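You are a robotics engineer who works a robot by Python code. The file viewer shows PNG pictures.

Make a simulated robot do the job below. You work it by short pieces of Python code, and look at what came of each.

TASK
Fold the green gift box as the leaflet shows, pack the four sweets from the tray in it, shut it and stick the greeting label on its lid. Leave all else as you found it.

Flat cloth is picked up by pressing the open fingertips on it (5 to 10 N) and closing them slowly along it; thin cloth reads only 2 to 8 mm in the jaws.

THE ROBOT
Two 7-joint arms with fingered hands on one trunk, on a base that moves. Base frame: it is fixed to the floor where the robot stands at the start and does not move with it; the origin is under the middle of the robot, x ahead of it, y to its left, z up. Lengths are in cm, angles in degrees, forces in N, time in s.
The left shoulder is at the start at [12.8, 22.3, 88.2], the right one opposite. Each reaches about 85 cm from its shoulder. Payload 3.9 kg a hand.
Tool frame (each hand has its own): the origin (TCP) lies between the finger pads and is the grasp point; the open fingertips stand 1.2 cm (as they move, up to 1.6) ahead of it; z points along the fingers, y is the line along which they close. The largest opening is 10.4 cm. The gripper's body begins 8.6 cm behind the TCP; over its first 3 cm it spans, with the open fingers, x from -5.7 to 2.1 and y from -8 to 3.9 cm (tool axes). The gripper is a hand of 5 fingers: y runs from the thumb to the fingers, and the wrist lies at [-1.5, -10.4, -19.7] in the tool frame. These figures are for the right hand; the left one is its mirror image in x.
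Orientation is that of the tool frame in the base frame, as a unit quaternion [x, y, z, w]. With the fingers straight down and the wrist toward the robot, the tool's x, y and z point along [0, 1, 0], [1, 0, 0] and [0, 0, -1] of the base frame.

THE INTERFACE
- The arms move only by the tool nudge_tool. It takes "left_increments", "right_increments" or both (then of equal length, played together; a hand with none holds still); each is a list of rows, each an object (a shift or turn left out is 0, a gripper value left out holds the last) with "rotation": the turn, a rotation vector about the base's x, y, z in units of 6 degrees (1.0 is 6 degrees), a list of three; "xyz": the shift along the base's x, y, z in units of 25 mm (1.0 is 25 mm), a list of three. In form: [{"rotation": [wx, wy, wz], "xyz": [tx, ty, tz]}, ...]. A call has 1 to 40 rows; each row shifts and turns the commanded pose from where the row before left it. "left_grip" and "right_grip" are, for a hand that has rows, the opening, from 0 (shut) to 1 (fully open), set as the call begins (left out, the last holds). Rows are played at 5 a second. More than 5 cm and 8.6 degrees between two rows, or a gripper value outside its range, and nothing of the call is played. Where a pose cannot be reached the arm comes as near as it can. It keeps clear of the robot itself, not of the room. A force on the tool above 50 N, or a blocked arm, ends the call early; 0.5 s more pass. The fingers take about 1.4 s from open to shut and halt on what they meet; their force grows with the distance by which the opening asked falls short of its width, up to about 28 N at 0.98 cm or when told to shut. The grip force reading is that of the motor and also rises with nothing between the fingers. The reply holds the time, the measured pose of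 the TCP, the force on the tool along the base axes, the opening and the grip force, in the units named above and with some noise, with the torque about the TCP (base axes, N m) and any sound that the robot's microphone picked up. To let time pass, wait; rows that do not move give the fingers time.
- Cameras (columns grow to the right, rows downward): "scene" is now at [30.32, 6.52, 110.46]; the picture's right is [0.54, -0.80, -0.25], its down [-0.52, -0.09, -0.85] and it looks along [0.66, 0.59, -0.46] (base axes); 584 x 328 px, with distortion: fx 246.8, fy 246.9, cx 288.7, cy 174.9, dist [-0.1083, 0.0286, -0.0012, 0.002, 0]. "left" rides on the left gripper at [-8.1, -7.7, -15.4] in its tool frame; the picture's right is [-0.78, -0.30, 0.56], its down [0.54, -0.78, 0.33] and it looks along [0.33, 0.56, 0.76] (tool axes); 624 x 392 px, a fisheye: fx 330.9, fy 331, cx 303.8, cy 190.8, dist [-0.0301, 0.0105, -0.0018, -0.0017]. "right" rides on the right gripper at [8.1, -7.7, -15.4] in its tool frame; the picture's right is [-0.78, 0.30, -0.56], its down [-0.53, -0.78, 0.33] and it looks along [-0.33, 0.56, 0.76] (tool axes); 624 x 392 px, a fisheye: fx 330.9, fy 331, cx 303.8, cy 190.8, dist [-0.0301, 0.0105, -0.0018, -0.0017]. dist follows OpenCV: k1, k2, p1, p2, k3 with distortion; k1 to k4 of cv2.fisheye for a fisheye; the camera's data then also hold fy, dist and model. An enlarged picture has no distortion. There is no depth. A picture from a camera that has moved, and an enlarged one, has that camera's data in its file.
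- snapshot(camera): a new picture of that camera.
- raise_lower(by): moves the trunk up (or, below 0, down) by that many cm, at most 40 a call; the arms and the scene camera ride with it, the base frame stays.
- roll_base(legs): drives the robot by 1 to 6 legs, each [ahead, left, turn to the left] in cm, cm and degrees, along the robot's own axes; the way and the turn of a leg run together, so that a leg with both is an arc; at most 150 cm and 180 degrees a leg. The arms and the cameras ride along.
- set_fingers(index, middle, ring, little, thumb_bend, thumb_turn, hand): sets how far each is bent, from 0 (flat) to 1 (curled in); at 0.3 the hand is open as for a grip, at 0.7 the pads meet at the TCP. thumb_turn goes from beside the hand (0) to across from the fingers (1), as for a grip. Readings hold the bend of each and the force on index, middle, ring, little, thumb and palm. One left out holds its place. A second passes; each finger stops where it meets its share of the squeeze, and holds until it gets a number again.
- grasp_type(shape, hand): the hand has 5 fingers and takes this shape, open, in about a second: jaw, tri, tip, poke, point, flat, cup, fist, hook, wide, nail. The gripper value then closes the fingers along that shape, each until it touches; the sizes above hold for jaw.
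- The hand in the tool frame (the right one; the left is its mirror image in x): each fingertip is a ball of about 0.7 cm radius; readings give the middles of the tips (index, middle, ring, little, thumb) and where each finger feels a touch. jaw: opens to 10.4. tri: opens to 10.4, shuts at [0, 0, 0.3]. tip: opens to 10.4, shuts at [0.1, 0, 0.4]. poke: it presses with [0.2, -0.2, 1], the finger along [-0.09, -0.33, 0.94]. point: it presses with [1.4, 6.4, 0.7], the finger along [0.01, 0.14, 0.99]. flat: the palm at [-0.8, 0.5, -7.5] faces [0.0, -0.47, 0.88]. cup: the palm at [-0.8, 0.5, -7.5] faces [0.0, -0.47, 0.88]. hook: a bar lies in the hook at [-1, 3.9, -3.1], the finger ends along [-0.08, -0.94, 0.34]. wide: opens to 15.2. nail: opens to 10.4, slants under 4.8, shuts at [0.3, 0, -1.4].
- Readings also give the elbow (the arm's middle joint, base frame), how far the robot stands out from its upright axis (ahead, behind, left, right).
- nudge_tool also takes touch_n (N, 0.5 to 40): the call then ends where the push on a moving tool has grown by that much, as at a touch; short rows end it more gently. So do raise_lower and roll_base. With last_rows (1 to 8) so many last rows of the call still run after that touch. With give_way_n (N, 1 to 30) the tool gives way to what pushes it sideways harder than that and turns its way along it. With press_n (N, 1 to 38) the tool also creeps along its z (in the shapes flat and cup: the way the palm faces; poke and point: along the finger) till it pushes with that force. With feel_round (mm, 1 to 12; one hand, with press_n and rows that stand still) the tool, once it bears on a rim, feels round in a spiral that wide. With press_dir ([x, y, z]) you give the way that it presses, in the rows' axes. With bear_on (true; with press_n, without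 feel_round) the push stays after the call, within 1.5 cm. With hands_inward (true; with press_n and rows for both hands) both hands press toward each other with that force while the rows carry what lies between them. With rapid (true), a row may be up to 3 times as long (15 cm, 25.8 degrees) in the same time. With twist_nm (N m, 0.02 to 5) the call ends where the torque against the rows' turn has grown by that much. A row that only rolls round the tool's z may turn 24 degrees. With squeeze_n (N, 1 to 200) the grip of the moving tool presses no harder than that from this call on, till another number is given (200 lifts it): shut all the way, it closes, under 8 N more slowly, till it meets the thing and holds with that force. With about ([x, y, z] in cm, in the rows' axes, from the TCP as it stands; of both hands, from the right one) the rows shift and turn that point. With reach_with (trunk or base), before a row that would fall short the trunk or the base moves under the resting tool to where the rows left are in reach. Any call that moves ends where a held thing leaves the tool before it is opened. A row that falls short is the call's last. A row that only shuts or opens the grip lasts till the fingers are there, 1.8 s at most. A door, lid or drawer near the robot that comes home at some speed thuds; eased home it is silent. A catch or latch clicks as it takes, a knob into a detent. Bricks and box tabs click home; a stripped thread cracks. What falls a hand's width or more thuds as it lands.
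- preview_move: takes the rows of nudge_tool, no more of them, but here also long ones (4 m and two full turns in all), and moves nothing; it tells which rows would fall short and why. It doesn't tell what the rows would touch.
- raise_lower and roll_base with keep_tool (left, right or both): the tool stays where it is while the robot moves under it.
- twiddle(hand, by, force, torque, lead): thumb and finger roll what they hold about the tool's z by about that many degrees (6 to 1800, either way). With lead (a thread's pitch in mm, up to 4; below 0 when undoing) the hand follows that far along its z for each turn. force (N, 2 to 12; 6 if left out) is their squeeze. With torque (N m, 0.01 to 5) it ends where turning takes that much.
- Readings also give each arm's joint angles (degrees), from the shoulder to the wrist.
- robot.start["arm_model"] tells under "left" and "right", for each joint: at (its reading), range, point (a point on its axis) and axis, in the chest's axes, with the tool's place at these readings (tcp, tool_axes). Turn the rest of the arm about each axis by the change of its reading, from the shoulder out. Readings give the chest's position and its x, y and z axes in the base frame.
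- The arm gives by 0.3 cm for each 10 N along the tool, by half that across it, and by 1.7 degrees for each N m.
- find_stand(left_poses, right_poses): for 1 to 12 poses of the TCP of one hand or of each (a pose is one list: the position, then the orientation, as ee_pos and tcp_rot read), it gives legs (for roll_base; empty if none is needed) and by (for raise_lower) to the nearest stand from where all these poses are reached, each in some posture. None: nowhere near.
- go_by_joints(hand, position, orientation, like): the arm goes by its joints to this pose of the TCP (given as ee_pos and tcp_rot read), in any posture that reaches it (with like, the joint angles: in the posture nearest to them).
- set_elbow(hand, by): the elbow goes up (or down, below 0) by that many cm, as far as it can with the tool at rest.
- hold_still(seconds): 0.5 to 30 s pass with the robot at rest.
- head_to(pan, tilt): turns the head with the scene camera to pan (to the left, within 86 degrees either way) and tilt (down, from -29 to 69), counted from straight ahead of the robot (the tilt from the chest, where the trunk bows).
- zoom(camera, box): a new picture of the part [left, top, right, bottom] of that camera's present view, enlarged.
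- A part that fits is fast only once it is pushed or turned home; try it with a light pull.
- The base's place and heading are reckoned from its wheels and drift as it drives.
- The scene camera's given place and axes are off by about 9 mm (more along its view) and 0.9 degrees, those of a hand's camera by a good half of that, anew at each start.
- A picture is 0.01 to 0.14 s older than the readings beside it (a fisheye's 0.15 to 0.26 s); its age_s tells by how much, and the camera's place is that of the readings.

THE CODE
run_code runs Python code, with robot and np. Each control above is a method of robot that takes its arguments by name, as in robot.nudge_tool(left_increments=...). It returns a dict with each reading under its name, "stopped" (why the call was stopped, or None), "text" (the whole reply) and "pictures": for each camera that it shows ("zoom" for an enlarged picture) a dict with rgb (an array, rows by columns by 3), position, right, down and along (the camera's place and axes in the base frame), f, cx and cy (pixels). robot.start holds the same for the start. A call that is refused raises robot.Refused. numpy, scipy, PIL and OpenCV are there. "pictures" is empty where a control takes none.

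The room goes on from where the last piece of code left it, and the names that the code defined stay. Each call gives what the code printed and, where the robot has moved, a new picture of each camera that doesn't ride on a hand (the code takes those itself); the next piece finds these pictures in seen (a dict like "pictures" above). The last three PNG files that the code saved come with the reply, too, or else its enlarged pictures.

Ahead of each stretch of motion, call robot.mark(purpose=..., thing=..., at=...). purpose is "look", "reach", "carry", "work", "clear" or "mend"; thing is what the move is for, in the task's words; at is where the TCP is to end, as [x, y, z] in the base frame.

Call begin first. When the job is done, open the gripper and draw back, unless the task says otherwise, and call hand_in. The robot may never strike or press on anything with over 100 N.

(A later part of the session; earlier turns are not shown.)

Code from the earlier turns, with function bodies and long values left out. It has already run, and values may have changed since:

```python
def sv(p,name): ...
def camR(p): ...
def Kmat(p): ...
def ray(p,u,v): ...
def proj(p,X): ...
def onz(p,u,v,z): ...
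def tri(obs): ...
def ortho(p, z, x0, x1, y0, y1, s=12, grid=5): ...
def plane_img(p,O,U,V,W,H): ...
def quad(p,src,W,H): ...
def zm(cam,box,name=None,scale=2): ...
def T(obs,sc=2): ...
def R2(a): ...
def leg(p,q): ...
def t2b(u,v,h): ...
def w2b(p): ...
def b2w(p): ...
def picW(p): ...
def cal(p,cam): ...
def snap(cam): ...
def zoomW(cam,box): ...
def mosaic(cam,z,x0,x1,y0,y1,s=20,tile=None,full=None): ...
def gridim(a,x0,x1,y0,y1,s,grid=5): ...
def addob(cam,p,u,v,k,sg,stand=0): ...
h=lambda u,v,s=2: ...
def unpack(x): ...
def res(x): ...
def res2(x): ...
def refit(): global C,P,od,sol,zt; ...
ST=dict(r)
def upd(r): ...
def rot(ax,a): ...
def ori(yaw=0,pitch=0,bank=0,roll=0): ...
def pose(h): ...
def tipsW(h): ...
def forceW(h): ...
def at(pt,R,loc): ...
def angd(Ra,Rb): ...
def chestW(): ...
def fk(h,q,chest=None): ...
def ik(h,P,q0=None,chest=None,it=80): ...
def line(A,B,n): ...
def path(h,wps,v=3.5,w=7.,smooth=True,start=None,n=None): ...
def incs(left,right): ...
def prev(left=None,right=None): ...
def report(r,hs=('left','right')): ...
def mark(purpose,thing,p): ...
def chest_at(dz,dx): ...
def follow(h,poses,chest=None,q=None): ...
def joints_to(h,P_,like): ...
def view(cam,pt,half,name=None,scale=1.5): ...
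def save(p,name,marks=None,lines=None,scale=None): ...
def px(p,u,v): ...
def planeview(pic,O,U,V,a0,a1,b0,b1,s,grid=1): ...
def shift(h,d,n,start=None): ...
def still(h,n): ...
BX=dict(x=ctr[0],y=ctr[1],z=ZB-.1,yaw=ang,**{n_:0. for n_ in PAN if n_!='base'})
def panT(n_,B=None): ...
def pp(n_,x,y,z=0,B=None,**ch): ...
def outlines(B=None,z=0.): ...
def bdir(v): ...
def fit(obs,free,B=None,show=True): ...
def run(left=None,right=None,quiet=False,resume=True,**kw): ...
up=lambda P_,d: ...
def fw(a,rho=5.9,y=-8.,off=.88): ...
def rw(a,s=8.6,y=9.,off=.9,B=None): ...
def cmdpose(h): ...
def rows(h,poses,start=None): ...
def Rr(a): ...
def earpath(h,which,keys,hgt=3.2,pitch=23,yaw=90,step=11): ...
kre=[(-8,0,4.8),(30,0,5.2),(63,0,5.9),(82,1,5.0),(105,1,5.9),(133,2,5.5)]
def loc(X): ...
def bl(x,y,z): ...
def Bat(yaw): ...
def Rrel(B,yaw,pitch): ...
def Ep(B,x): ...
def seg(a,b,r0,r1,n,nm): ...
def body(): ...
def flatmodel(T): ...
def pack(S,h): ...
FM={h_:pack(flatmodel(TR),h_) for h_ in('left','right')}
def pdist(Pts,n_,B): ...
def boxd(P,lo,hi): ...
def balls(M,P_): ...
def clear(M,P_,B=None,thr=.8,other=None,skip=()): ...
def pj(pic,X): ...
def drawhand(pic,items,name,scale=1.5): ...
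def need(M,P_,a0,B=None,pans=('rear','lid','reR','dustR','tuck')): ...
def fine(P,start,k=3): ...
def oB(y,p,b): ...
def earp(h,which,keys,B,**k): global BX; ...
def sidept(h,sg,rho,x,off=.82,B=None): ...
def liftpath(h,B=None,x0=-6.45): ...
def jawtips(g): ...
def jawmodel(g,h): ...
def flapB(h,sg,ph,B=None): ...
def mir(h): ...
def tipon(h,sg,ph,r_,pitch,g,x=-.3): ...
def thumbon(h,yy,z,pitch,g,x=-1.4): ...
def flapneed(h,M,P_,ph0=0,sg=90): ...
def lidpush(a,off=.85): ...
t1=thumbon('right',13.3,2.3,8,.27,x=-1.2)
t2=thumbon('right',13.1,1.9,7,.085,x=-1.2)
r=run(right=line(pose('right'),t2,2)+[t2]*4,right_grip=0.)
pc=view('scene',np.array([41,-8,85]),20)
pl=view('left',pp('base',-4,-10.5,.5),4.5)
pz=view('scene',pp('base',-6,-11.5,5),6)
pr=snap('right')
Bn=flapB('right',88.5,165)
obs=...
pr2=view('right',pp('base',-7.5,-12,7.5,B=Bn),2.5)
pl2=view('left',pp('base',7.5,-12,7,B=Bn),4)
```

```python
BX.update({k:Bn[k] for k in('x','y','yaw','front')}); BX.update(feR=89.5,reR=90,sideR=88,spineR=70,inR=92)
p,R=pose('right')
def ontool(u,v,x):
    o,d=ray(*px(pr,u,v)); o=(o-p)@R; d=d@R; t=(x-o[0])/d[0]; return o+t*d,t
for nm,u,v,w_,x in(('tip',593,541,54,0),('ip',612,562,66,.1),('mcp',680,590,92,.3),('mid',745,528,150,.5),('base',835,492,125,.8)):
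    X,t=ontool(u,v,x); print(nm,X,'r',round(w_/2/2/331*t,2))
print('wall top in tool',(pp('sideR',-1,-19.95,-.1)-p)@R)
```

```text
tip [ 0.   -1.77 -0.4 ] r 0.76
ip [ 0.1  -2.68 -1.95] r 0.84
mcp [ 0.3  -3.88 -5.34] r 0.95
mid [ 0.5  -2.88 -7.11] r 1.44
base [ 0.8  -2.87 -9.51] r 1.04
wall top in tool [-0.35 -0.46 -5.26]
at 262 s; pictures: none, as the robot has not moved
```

```python
def fingon(h,yy,z,pitch,g,x=-.1):
    s=1 if h=='left' else -1; R=rot('z',BX['yaw'])@ori(-s*90,pitch)
    return at(pp('base',x,s*yy,z),R,jawtips(g)[1]*mir(h))
S0=fingon('right',7.9,3.5,-26,.40)
c0=cmdpose('right')
P=path('right',[fingon('right',7.8,3.5,-4,.40),S0],v=.8,w=6)
prev(right=P)
print(clear(jawmodel(.4,'right'),S0,flapB('right',90,150),thr=1.5,other=(FM['left'],pose('left'))))
mark('mend','right inner wall of the gift box',S0[0])
r=run(right=P+[P[-1]]*1,right_grip=.40); print(pose('right')[0]-S0[0]); print(loc(tipsW('right')))
Bn=flapB('right',90,150)
pz=view('scene',pp('base',-5,-9,5),10); save(pz,'b.png',lines=outlines(Bn),scale=2)
pr=snap('right'); save(pr,'c.png',lines=outlines(Bn),scale=2)
```

```text
PREVIEW every row is in reach
right fingertips at the last pose, as now bent (base frame): [[102.2, 3.0, 84.5], [101.6, 4.5, 84.6], [100.8, 6.0, 84.9], [99.9, 7.3, 85.9], [104.9, 4.7, 86.3]]
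['feR/thumbtip 0.1-', 'reR/thumbtip 1.4-', 'sideR/thumbtip -0.2-', 'spineR/thumbtip -0.1+', 'inR/middletip 0.1-']
t 265.4 stopped: None
  >> right_touch: [[0.65, 2.08, 0.92], -, -, -, [-0.02, -2.05, -1.15]]
  >> right joints allow a turn about the tool's z of: [160.0, -170.0]
  >> stops so far: 1, the hardest at 54 N
  right p [ 38.94 -11.1   85.63] z [ 0.02 -0.44 -0.9 ] y [-0.04  0.9  -0.44] F [-0.91 -0.23 -0.1 ] w 3.41 ff [1.4, 0.1, 0.0, 0.1, 1.0, 0.0]
[-0.25 -0.17 -0.01]
[[ -2.02  -8.3    3.89]
 [ -0.44  -7.91   3.97]
 [  1.21  -8.24   4.48]
 [  2.73  -7.74   5.5 ]
 [ -1.51 -12.42   6.17]]
at 265 s; pictures: scene, b.png, c.png
```

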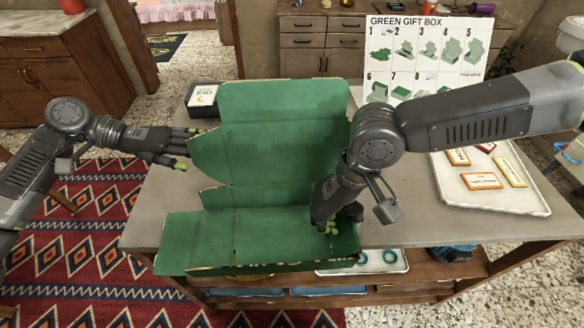

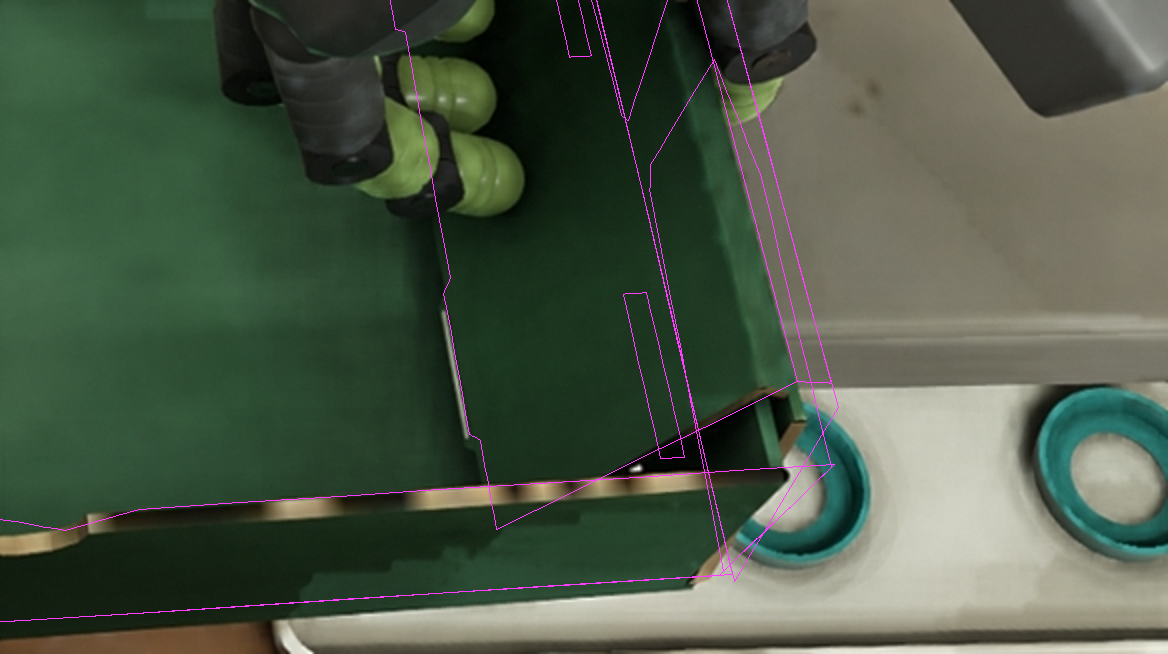

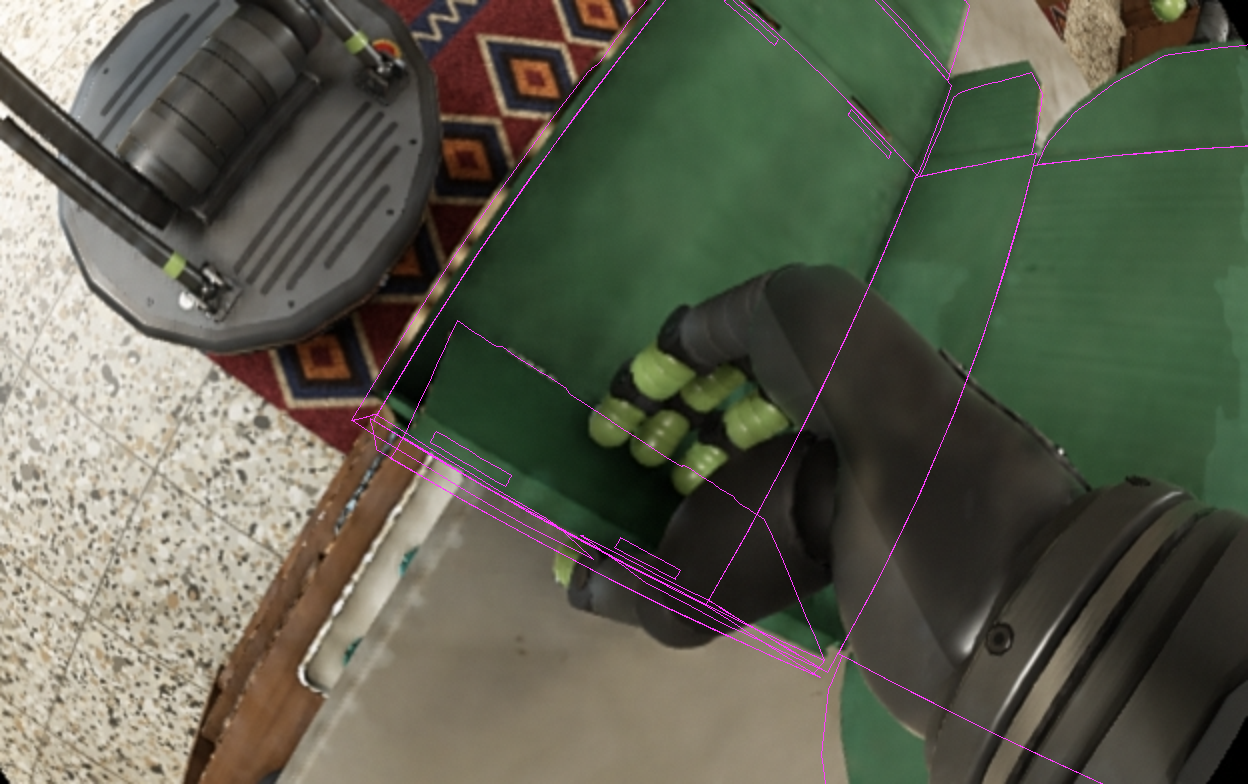

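```python
Bn=flapB('right',89,152); Bn.update(y=BX['y']+.7,x=BX['x']-.3)
pz=view('scene',pp('base',-7.3,-11.8,7.5,B=Bn),3); save(pz,'a.png',scale=2)
pr2=view('right',pp('base',-7,-11.8,7,B=Bn),3); save(pr2,'b.png',scale=1.5)
pl2=view('left',pp('base',0,-11,5,B=Bn),11); save(pl2,'c.png',scale=1.5)
```

```text
at 265 s; pictures: a.png, b.png, c.png
```

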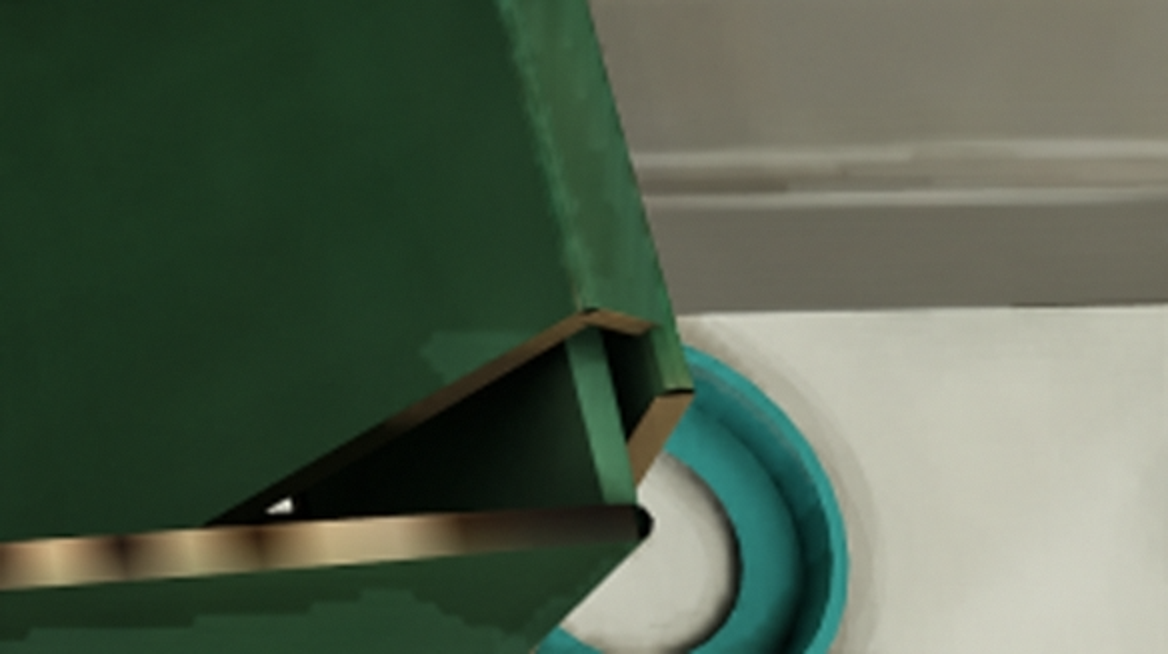

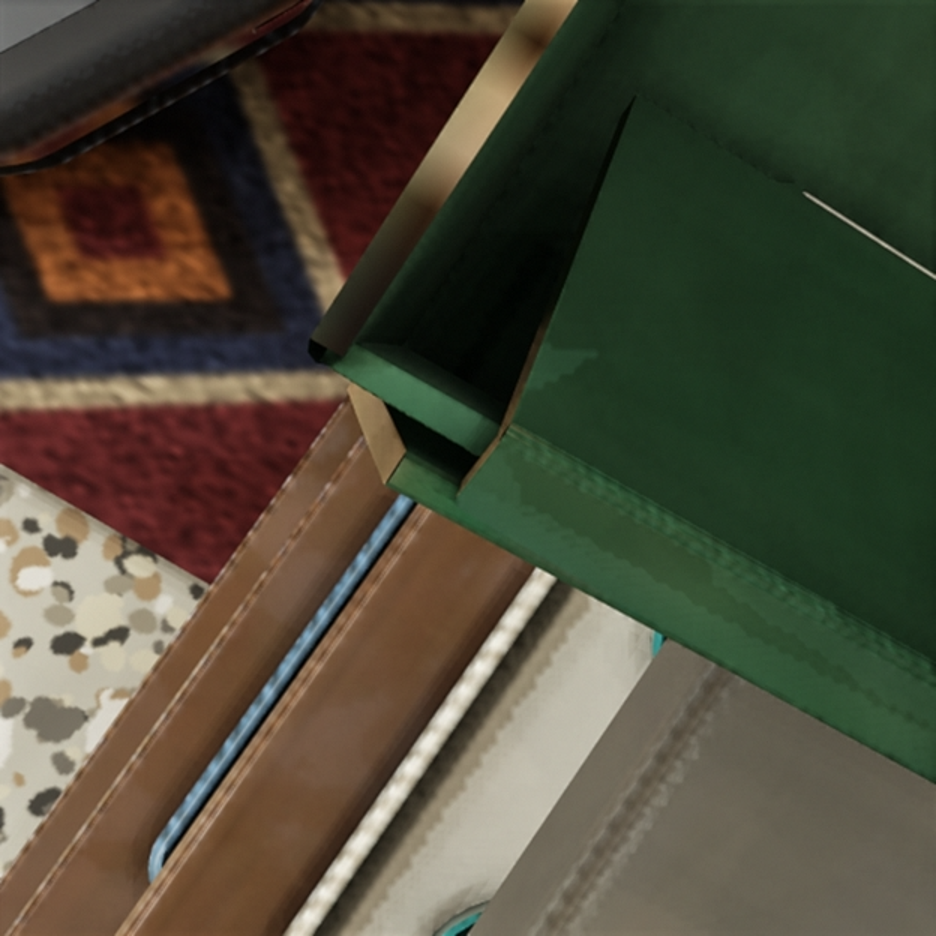

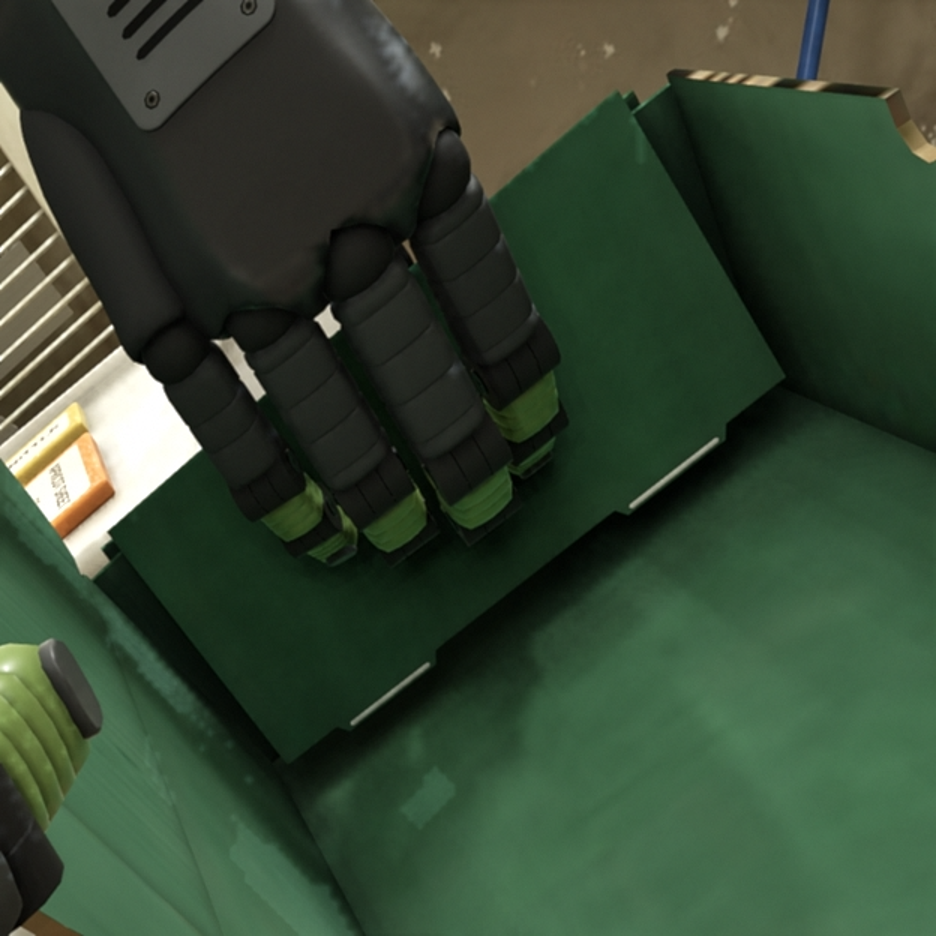

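```python
BX.update(y=BX['y']+.7,x=BX['x']-.3)
t2=fingon('right',10.6,2.5,-26,.14,x=-.1); print(t2[0]-pose('right')[0])
mark('work','right inner wall of the gift box',t2[0])
r=run(right=line(pose('right'),t2,2)+[t2]*5,right_grip=0.); print(loc(tipsW('right')),r.get('right_mean force'))
Bn=flapB('right',90,180)
pz=view('scene',pp('base',-7.3,-11.8,7.5,B=Bn),4); save(pz,'a.png',scale=2)
pr2=snap('right'); save(pr2,'b.png',scale=2)
pl2=view('left',pp('base',0,-11,5,B=Bn),11); save(pl2,'c.png',scale=1.5)
```

```text
[ 0.03 -0.71 -1.76]
t 267.4 stopped: None
  >> left_mean force: [0.12, 0.26, -0.04]
  >> right_mean force: [1.75, 0.3, 8.54]
  >> right_touch: [[0.52, 0.88, 0.39], [-1.34, 1.1, 0.72], -, -, [0.02, -0.44, -0.13]]
  >> right joints allow a turn about the tool's z of: [160.0, -170.0]
  >> stops so far: 1, the hardest at 54 N
  right p [ 39.18 -11.81  84.08] z [ 0.02 -0.43 -0.9 ] y [-0.05  0.9  -0.43] F [ 0.21 -2.27  7.2 ] w 2.05 ff [10.4, 1.7, 0.1, 0.1, 15.1, 0.1]
[[ -1.52 -10.59   3.12]
 [  0.1  -10.34   3.03]
 [  1.77 -10.28   3.37]
 [  3.29  -9.66   4.26]
 [ -0.95 -12.5    4.24]] [1.75, 0.3, 8.54]
at 267 s; pictures: scene, a.png, b.png, c.png
```

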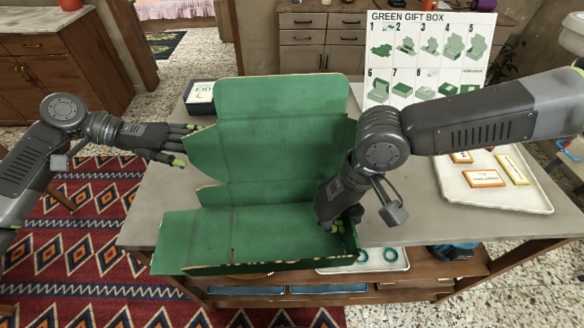

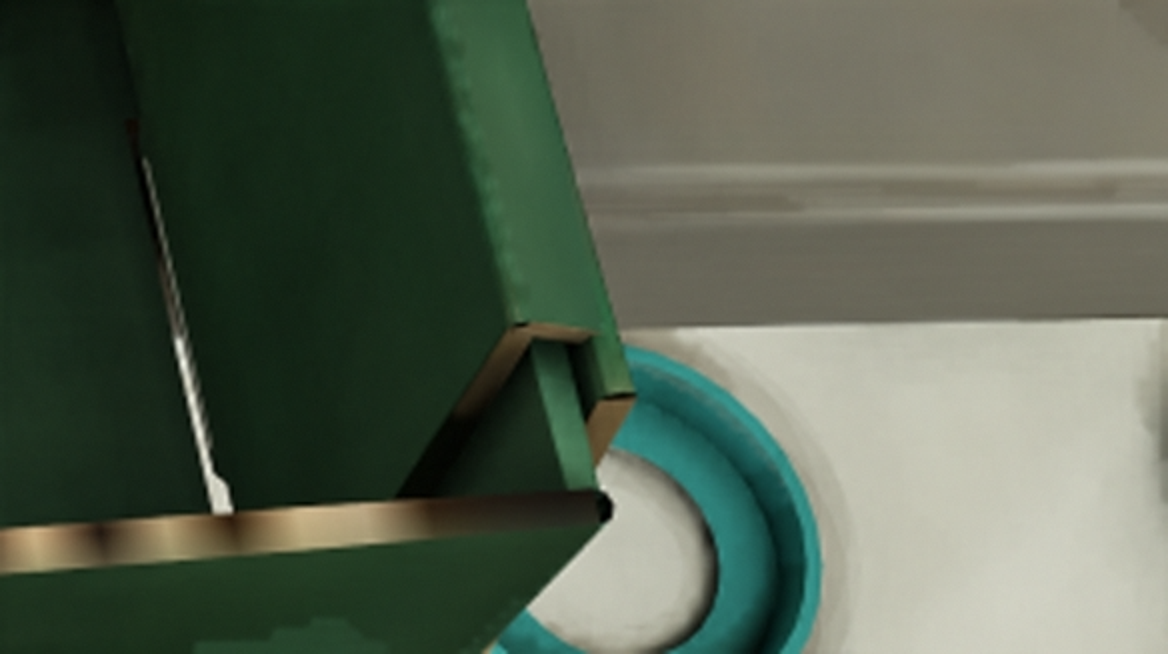

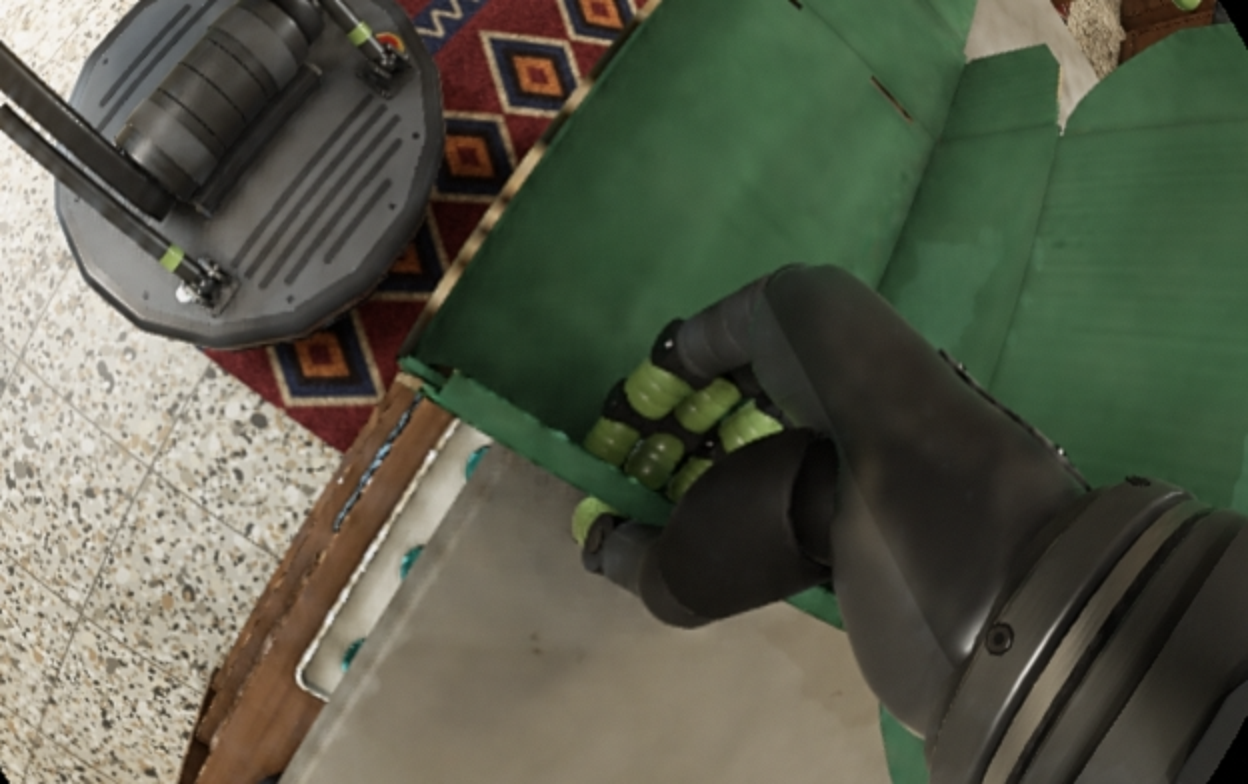

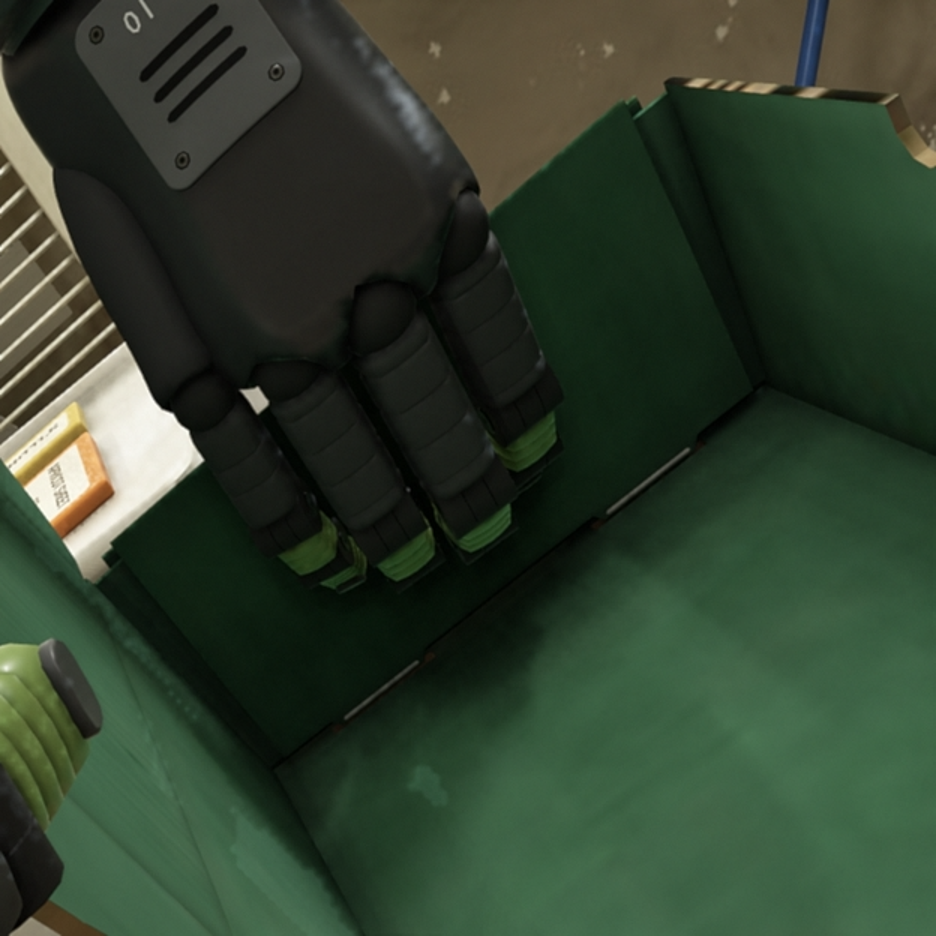

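```python
print([l for l in r['text'].split('\n') if 'sound' in l or 'click' in l or 'heard' in l])
pl2=view('left',pp('base',-4.15,-11.5,.2),2.8); save(pl2,'a.png',scale=1.5)
pl3=view('left',pp('base',4.15,-11.5,.2),2.8); save(pl3,'b.png',scale=1.5)
pz=view('scene',pp('base',-2,-11.5,0.3),5); save(pz,'c.png',scale=2)
```

```text
[]
at 267 s; pictures: a.png, b.png, c.png
```

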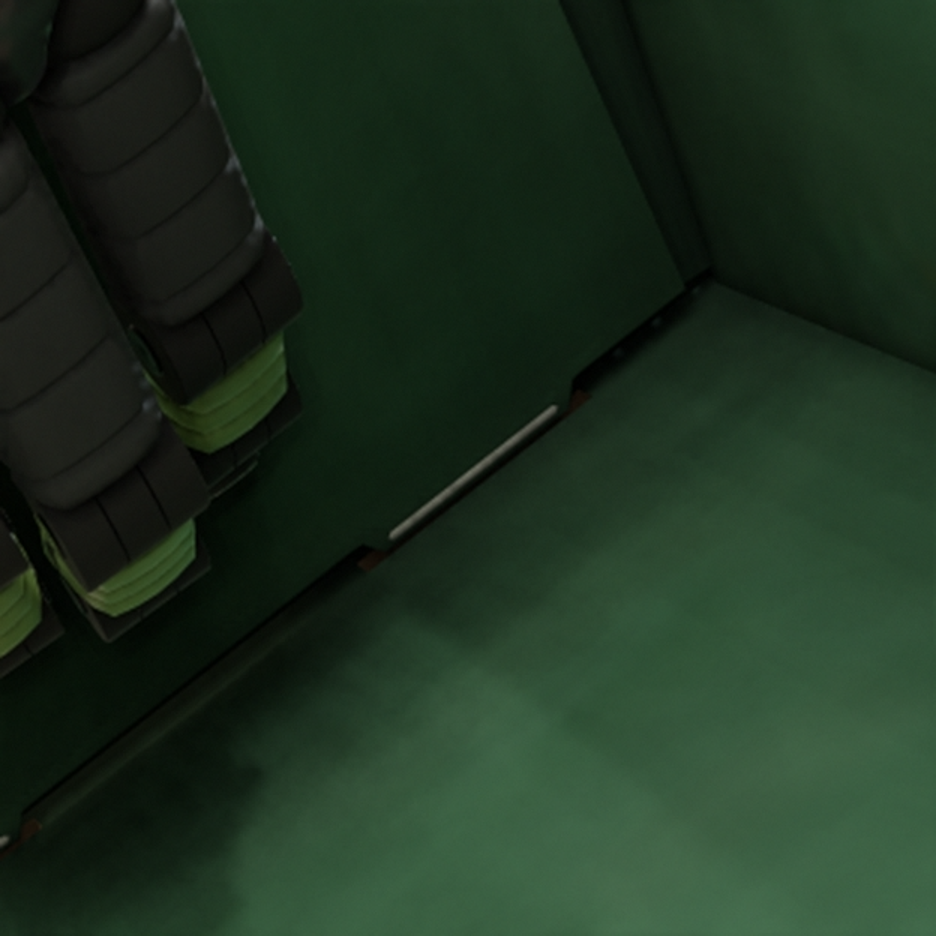

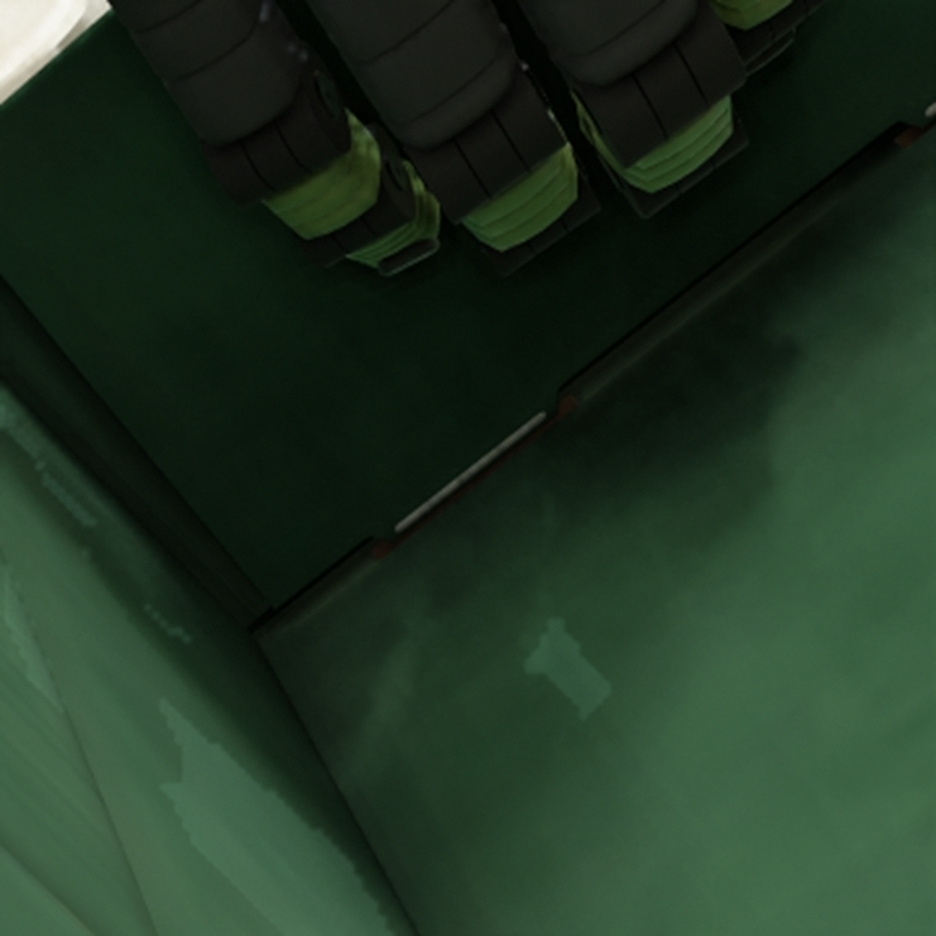

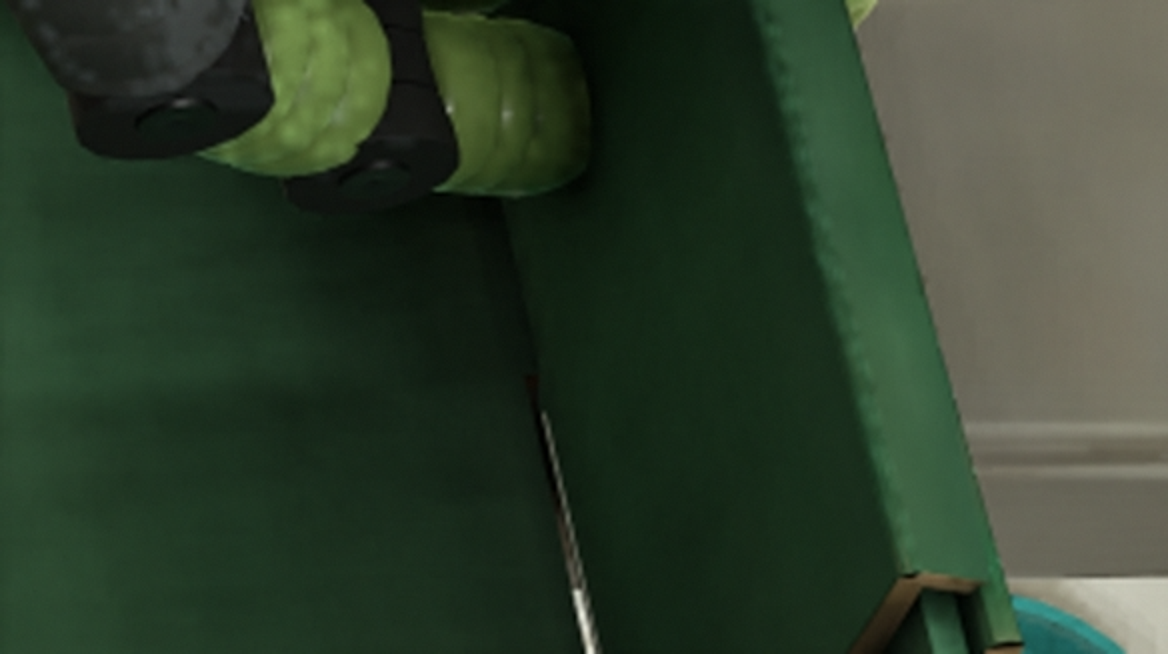

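```python
mark('work','right inner wall of the gift box',pose('right')[0]+[0,0,-1])
r=run(right=shift('right',[0,0,-1.1],5)+[up(pose('right'),np.array([0,0,-1.1]))]*3); print(loc(tipsW('right')),r.get('right_mean force'))
pl2=view('left',pp('base',-4.15,-11.5,.2),2.8); save(pl2,'a.png',scale=1.5)
pz=view('scene',pp('base',-7.3,-11.8,7.5),4); save(pz,'b.png',scale=2)
```

```text
t 269.1 stopped: None
  >> left_mean force: [0.0, -0.16, 0.09]
  >> right_mean force: [4.27, 0.07, 21.75]
  >> right_touch: [[0.5, 0.7, 0.39], [-1.38, 0.86, 0.72], [-2.88, 0.59, 0.14], -, [0.02, -1.87, -3.23]]
  >> right joints allow a turn about the tool's z of: [160.0, -170.0]
  >> stops so far: 1, the hardest at 54 N
  right p [ 39.09 -11.58  83.86] z [ 0.03 -0.41 -0.91] y [-0.05  0.91 -0.42] F [-1.7  -3.97 21.4 ] w 1.7 ff [16.8, 6.0, 2.0, 0.0, 28.8, 0.1]
[[ -1.54 -10.54   3.02]
 [  0.01 -10.26   3.03]
 [  1.75 -10.47   3.29]
 [  3.18  -9.57   4.09]
 [ -1.04 -12.38   3.99]] [4.27, 0.07, 21.75]
at 269 s; pictures: scene, a.png, b.png
```

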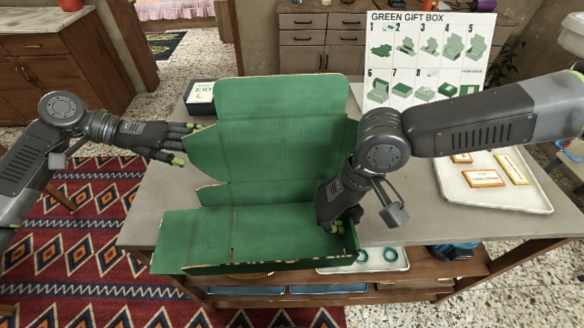

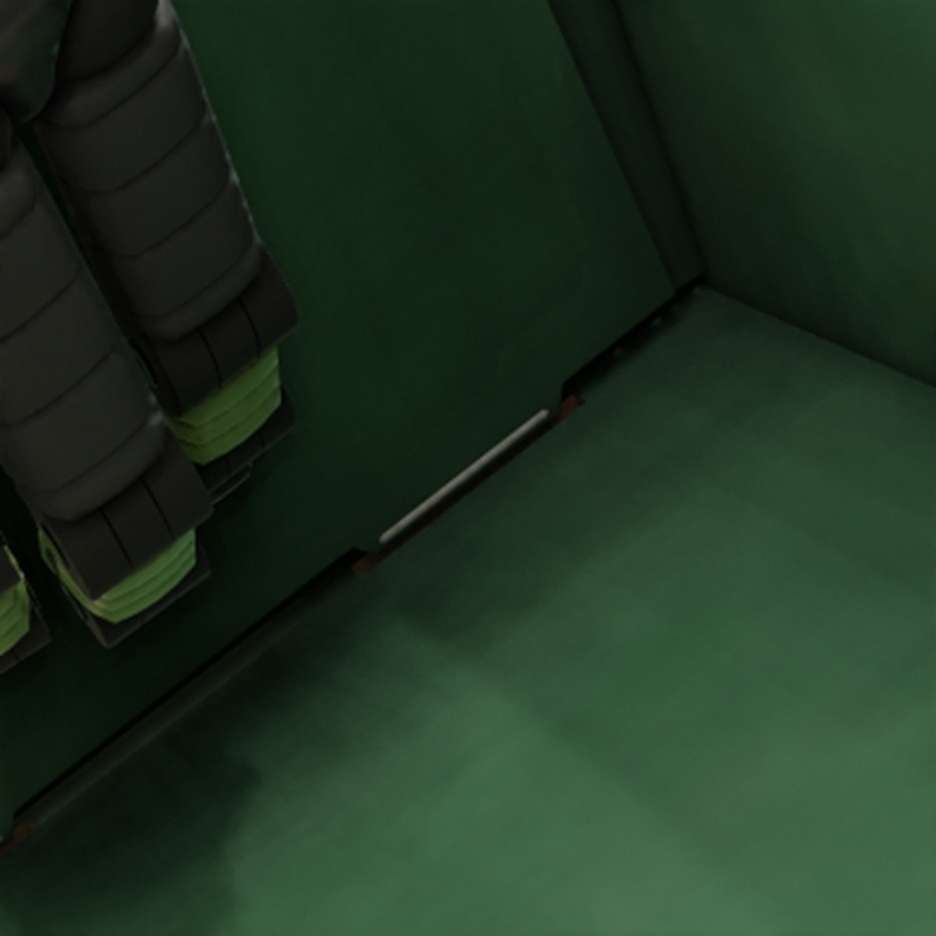

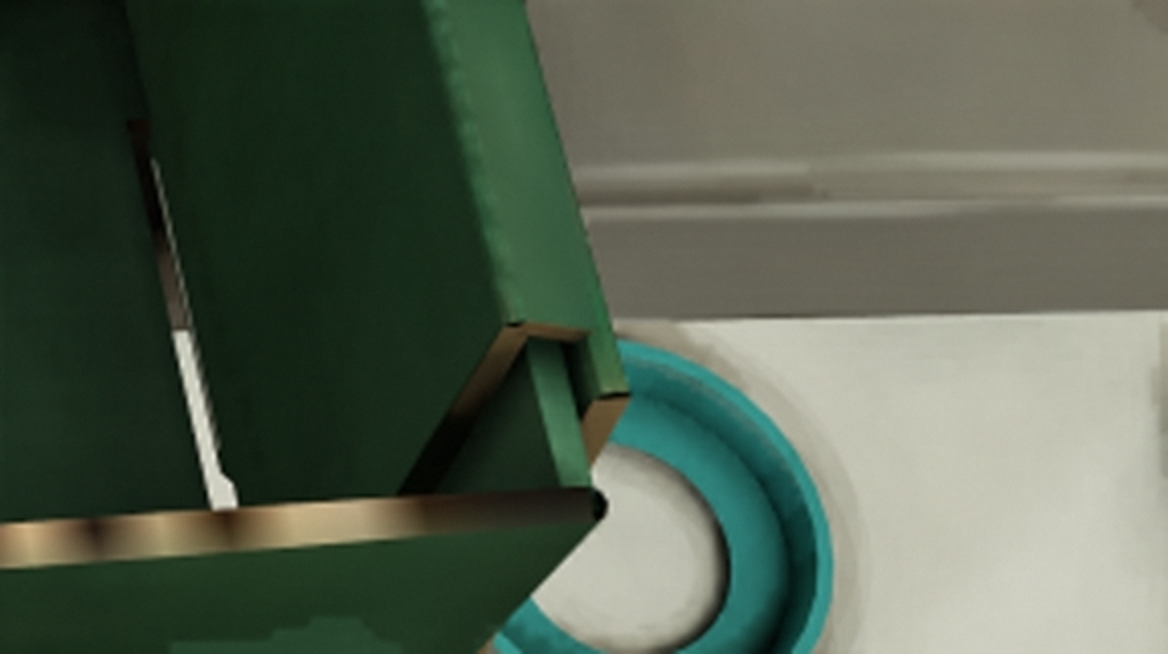

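```python
r=run(right=still('right',2),press_n=20,press_dir=[0,0,-1],bear_on=True)
BX.update(sideR=90,spineR=76,inR=106,front=84)
pc=view('scene',np.array([42,6,85]),26); save(pc,'a.png',lines=outlines(BX),scale=2)
pl=snap('left'); save(pl,'b.png',lines=outlines(BX),scale=2)
```

```text
t 269.7 stopped: None
  >> left_mean force: [-0.01, -0.21, 0.05]
  >> right_mean force: [3.85, 0.78, 20.53]
  >> right_still pressing with: 20
  >> right_touch: [[0.49, 0.71, 0.4], [-1.41, 0.93, 0.81], [-2.73, 0.67, 0.1], -, [0.01, -1.92, -3.23]]
  >> right joints allow a turn about the tool's z of: [160.0, -170.0]
  >> stops so far: 1, the hardest at 54 N
  right p [ 39.09 -11.58  83.87] z [ 0.03 -0.41 -0.91] y [-0.05  0.91 -0.42] F [-1.22 -3.81 19.6 ] w 1.69 ff [16.8, 6.0, 2.0, 0.0, 28.7, 0.1]
at 270 s; pictures: scene, a.png, b.png
```

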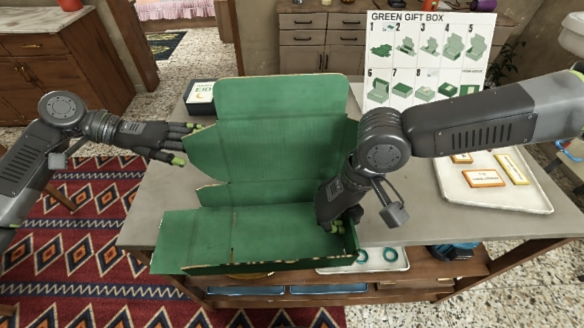

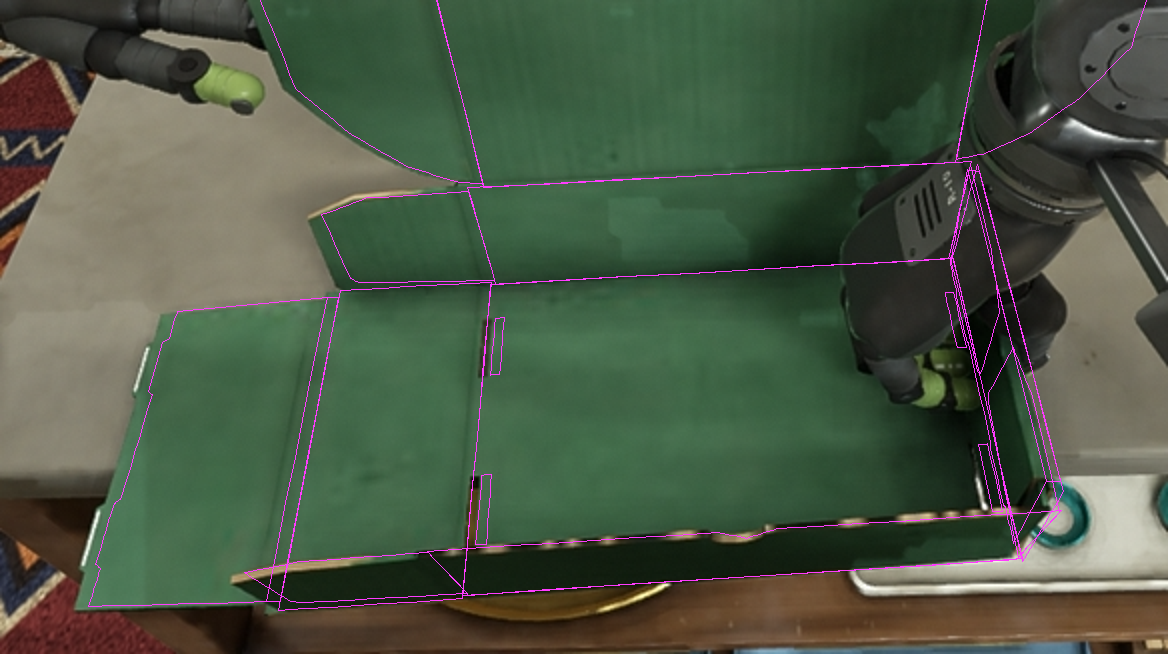

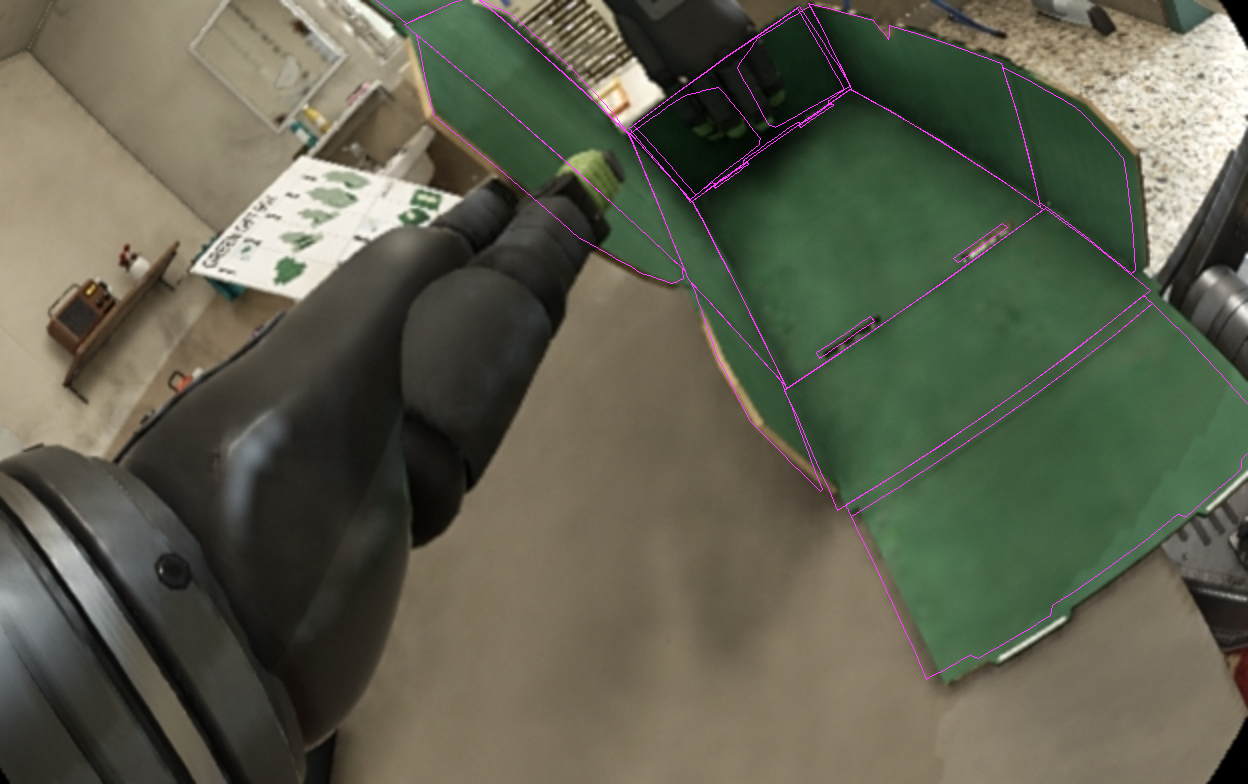

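```python
fit([(px(pl,851,339),'base',4.15,11.52,.1),(px(pl,984,245),'base',-4.15,11.52,.1),(px(pl,945,685),'inL',7.3,28.1,.1),(px(pc,485,349),'base',4.15,11.52,.1),(px(pc,472,512),'base',-4.15,11.52,.1),
     (px(pc,76,610),'inL',-7.3,28.1,.1),(px(pc,162,314),'inL',7.3,28.1,.1),(px(pc,1014,556),'sideR',-8,-12.15),(px(pc,1042,512),'front',-15.6,-11.9),
     (px(pc,309,217),'reL',13.85,19.25),(px(pl,760,423),'reL',13.85,19.25),(px(pl,431,116),'dustL',22.3,17.95),(px(pc,232,579),'feL',-13.85,19.25),(px(pl,1138,156),'feL',-13.85,19.25),(px(pc,737,538),'front',-14.5,0)],['x','y','yaw','rear','lid','front','feL','reL'])
EL=earpath('left','re',kre[:-1]+[(134,2,5.5)],hgt=2.3,step=9)
a0=EL[0]; p0,R0=pose('left')
W=[(np.array([a0[0][0]+1.2,a0[0][1]+.8,p0[2]-4]),R0),(a0[0]+[1.0,.4,2.0],a0[1]),a0]
AL=path('left',W,v=2.8)
oth=(jawmodel(.1,'right'),pose('right'))
for x in AL: print(np.round(x[0],1),clear(FM['left'],x,thr=.9))
for x,f_ in list(zip(EL,np.linspace(-8,134,len(EL))))[::2]: print(round(f_),np.round(x[0],1),clear(FM['left'],x,dict(BX,reL=max(f_,0)),thr=.8,other=oth))
prev(left=AL+EL[1:])
```

```text
{'x': 39.62, 'y': 0.41, 'yaw': 3.44, 'rear': 85.45, 'lid': -0.01, 'front': 83.22, 'feL': -0.32, 'reL': -0.04} res [0.19 0.13 0.3  0.13 0.11 0.04 0.12 0.13 0.31 0.12 0.17 5.7  0.1  0.13 0.06]
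[50.  24.9 88.4] ['dustL/index 0.5-']
[50.1 26.  86.8] ['dustL/index 0.9-']
[50.2 26.3 84.7] []
[50.1 26.2 82.1] []
[50.1 26.  79.7] []
[49.9 25.8 77.8] []
[49.  25.5 76.4] ['reL/index 0.6-']
-8 [49.  25.5 76.4] ['reL/index 0.7-']
10 [47.5 25.6 76.5] ['reL/index 0.0-']
28 [45.8 25.6 76.6] ['reL/index 0.0-']
45 [44.2 25.  76.8] ['reL/index 0.0-']
63 [42.7 23.9 76.9] ['reL/index 0.0-']
81 [40.5 23.1 77. ] ['reL/middle 0.0-']
98 [39.7 21.4 77.1] ['reL/middle 0.0-']
116 [39.2 19.3 77. ] ['reL/ringf 0.0-']
134 [38.8 17.1 76.9] ['reL/ringf 0.0-']
PREVIEW every row is in reach
left fingertips at the last pose, as now bent (base frame): [[84.6, -2.8, 82.5], [84.8, -0.2, 82.4], [83.1, 1.5, 82.6], [80.1, 2.7, 83.2], [81.4, -7.1, 83.1]]
at 270 s; pictures: scene
```

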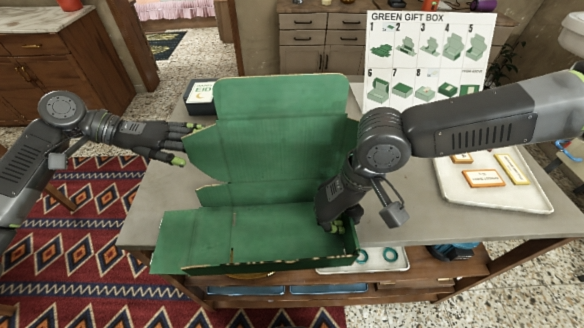

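```python
fit([(px(pl,851,339),'base',4.15,11.52,.1),(px(pl,984,245),'base',-4.15,11.52,.1),(px(pl,945,685),'inL',7.3,28.1,.1),(px(pc,485,349),'base',4.15,11.52,.1),(px(pc,472,512),'base',-4.15,11.52,.1),
     (px(pc,76,610),'inL',-7.3,28.1,.1),(px(pc,162,314),'inL',7.3,28.1,.1),(px(pc,1014,556),'sideR',-8,-12.15),(px(pc,1042,512),'front',-15.6,-11.9),
     (px(pc,309,217),'reL',13.85,19.25),(px(pl,760,423),'reL',13.85,19.25),(px(pl,431,116),'dustL',27.9,17.95),(px(pc,232,579),'feL',-13.85,19.25),(px(pl,1138,156),'feL',-13.85,19.25),(px(pc,737,538),'front',-14.5,0)],['x','y','yaw','rear','lid','front','feL','reL'])
EL=earpath('left','re',kre[:-1]+[(134,2,5.5)],hgt=2.3,step=8)
a0=EL[0]; p0,R0=pose('left')
W=[(np.array([a0[0][0]+1.4,a0[0][1]+.8,p0[2]-4]),R0),(a0[0]+[1.0,.4,2.0],a0[1]),a0]
AL=path('left',W,v=2.8)
e=EL[-1]; back=path('left',[(e[0]+[.3,3,0],e[1]),(e[0]+[0,7.5,.2],e[1])],v=1.7,start=e)
mark('work','rear left ear of the gift box',e[0])
r=run(left=AL+EL[1:9]); print(ST['right_finger forces'],forceW('right'))
if not r['stopped'] and max(ST['left_finger forces'])<2.5:
    r=run(left=EL[9:]+[e]*5+back)
pc=view('scene',np.array([42,4,85]),26); save(pc,'a.png',lines=outlines(dict(BX,reL=90)),scale=2)
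```

```text
{'x': 39.59, 'y': 0.43, 'yaw': 3.56, 'rear': 90.63, 'lid': -8.46, 'front': 83.36, 'feL': 0.13, 'reL': -4.87} res [0.16 0.16 0.22 0.08 0.08 0.12 0.1  0.13 0.31 0.1  0.17 0.13 0.09 0.12 0.08]
t 274.1 stopped: None
  >> left_touch: [[-1.68, 10.43, -2.5], -, -, -, -]
  >> right_still pressing with: 20
  >> right_touch: [[0.44, 0.66, 0.5], [-1.4, 0.89, 0.75], [-2.8, 0.62, 0.05], -, [0.16, -1.9, -3.14]]
  >> left joints allow a turn about the tool's z of: [120.0, -50.0]
  >> stops so far: 1, the hardest at 54 N
  left p [43.24 24.45 76.13] z [ 0.02 -0.39 -0.92] y [ 0.06 -0.92  0.39] F [ 0.68  1.15 -0.7 ] w 0.01 ff [1.1, 0.0, 0.1, 0.2, 0.1, 0.0]
[16.6, 5.8, 2.0, 0.1, 28.2, 0.0] [-0.56 -3.39 19.6 ]
t 278.8 stopped: None
  >> right_still pressing with: 20
  >> right_touch: [[0.47, 0.68, 0.48], [-1.41, 0.99, 0.8], [-2.89, 0.53, 0.08], -, [0.1, -1.82, -3.2]]
  >> left joints allow a turn about the tool's z of: [130.0, -40.0]
  >> stops so far: 1, the hardest at 54 N
  left p [38.58 24.55 76.63] z [ 0.03 -0.39 -0.92] y [ 0.05 -0.92  0.39] F [-0.28 -0.54 -1.  ] w 9.59 ff [0.0, 0.1, 0.1, 0.0, 0.0, 0.0]
at 279 s; pictures: scene, a.png
```

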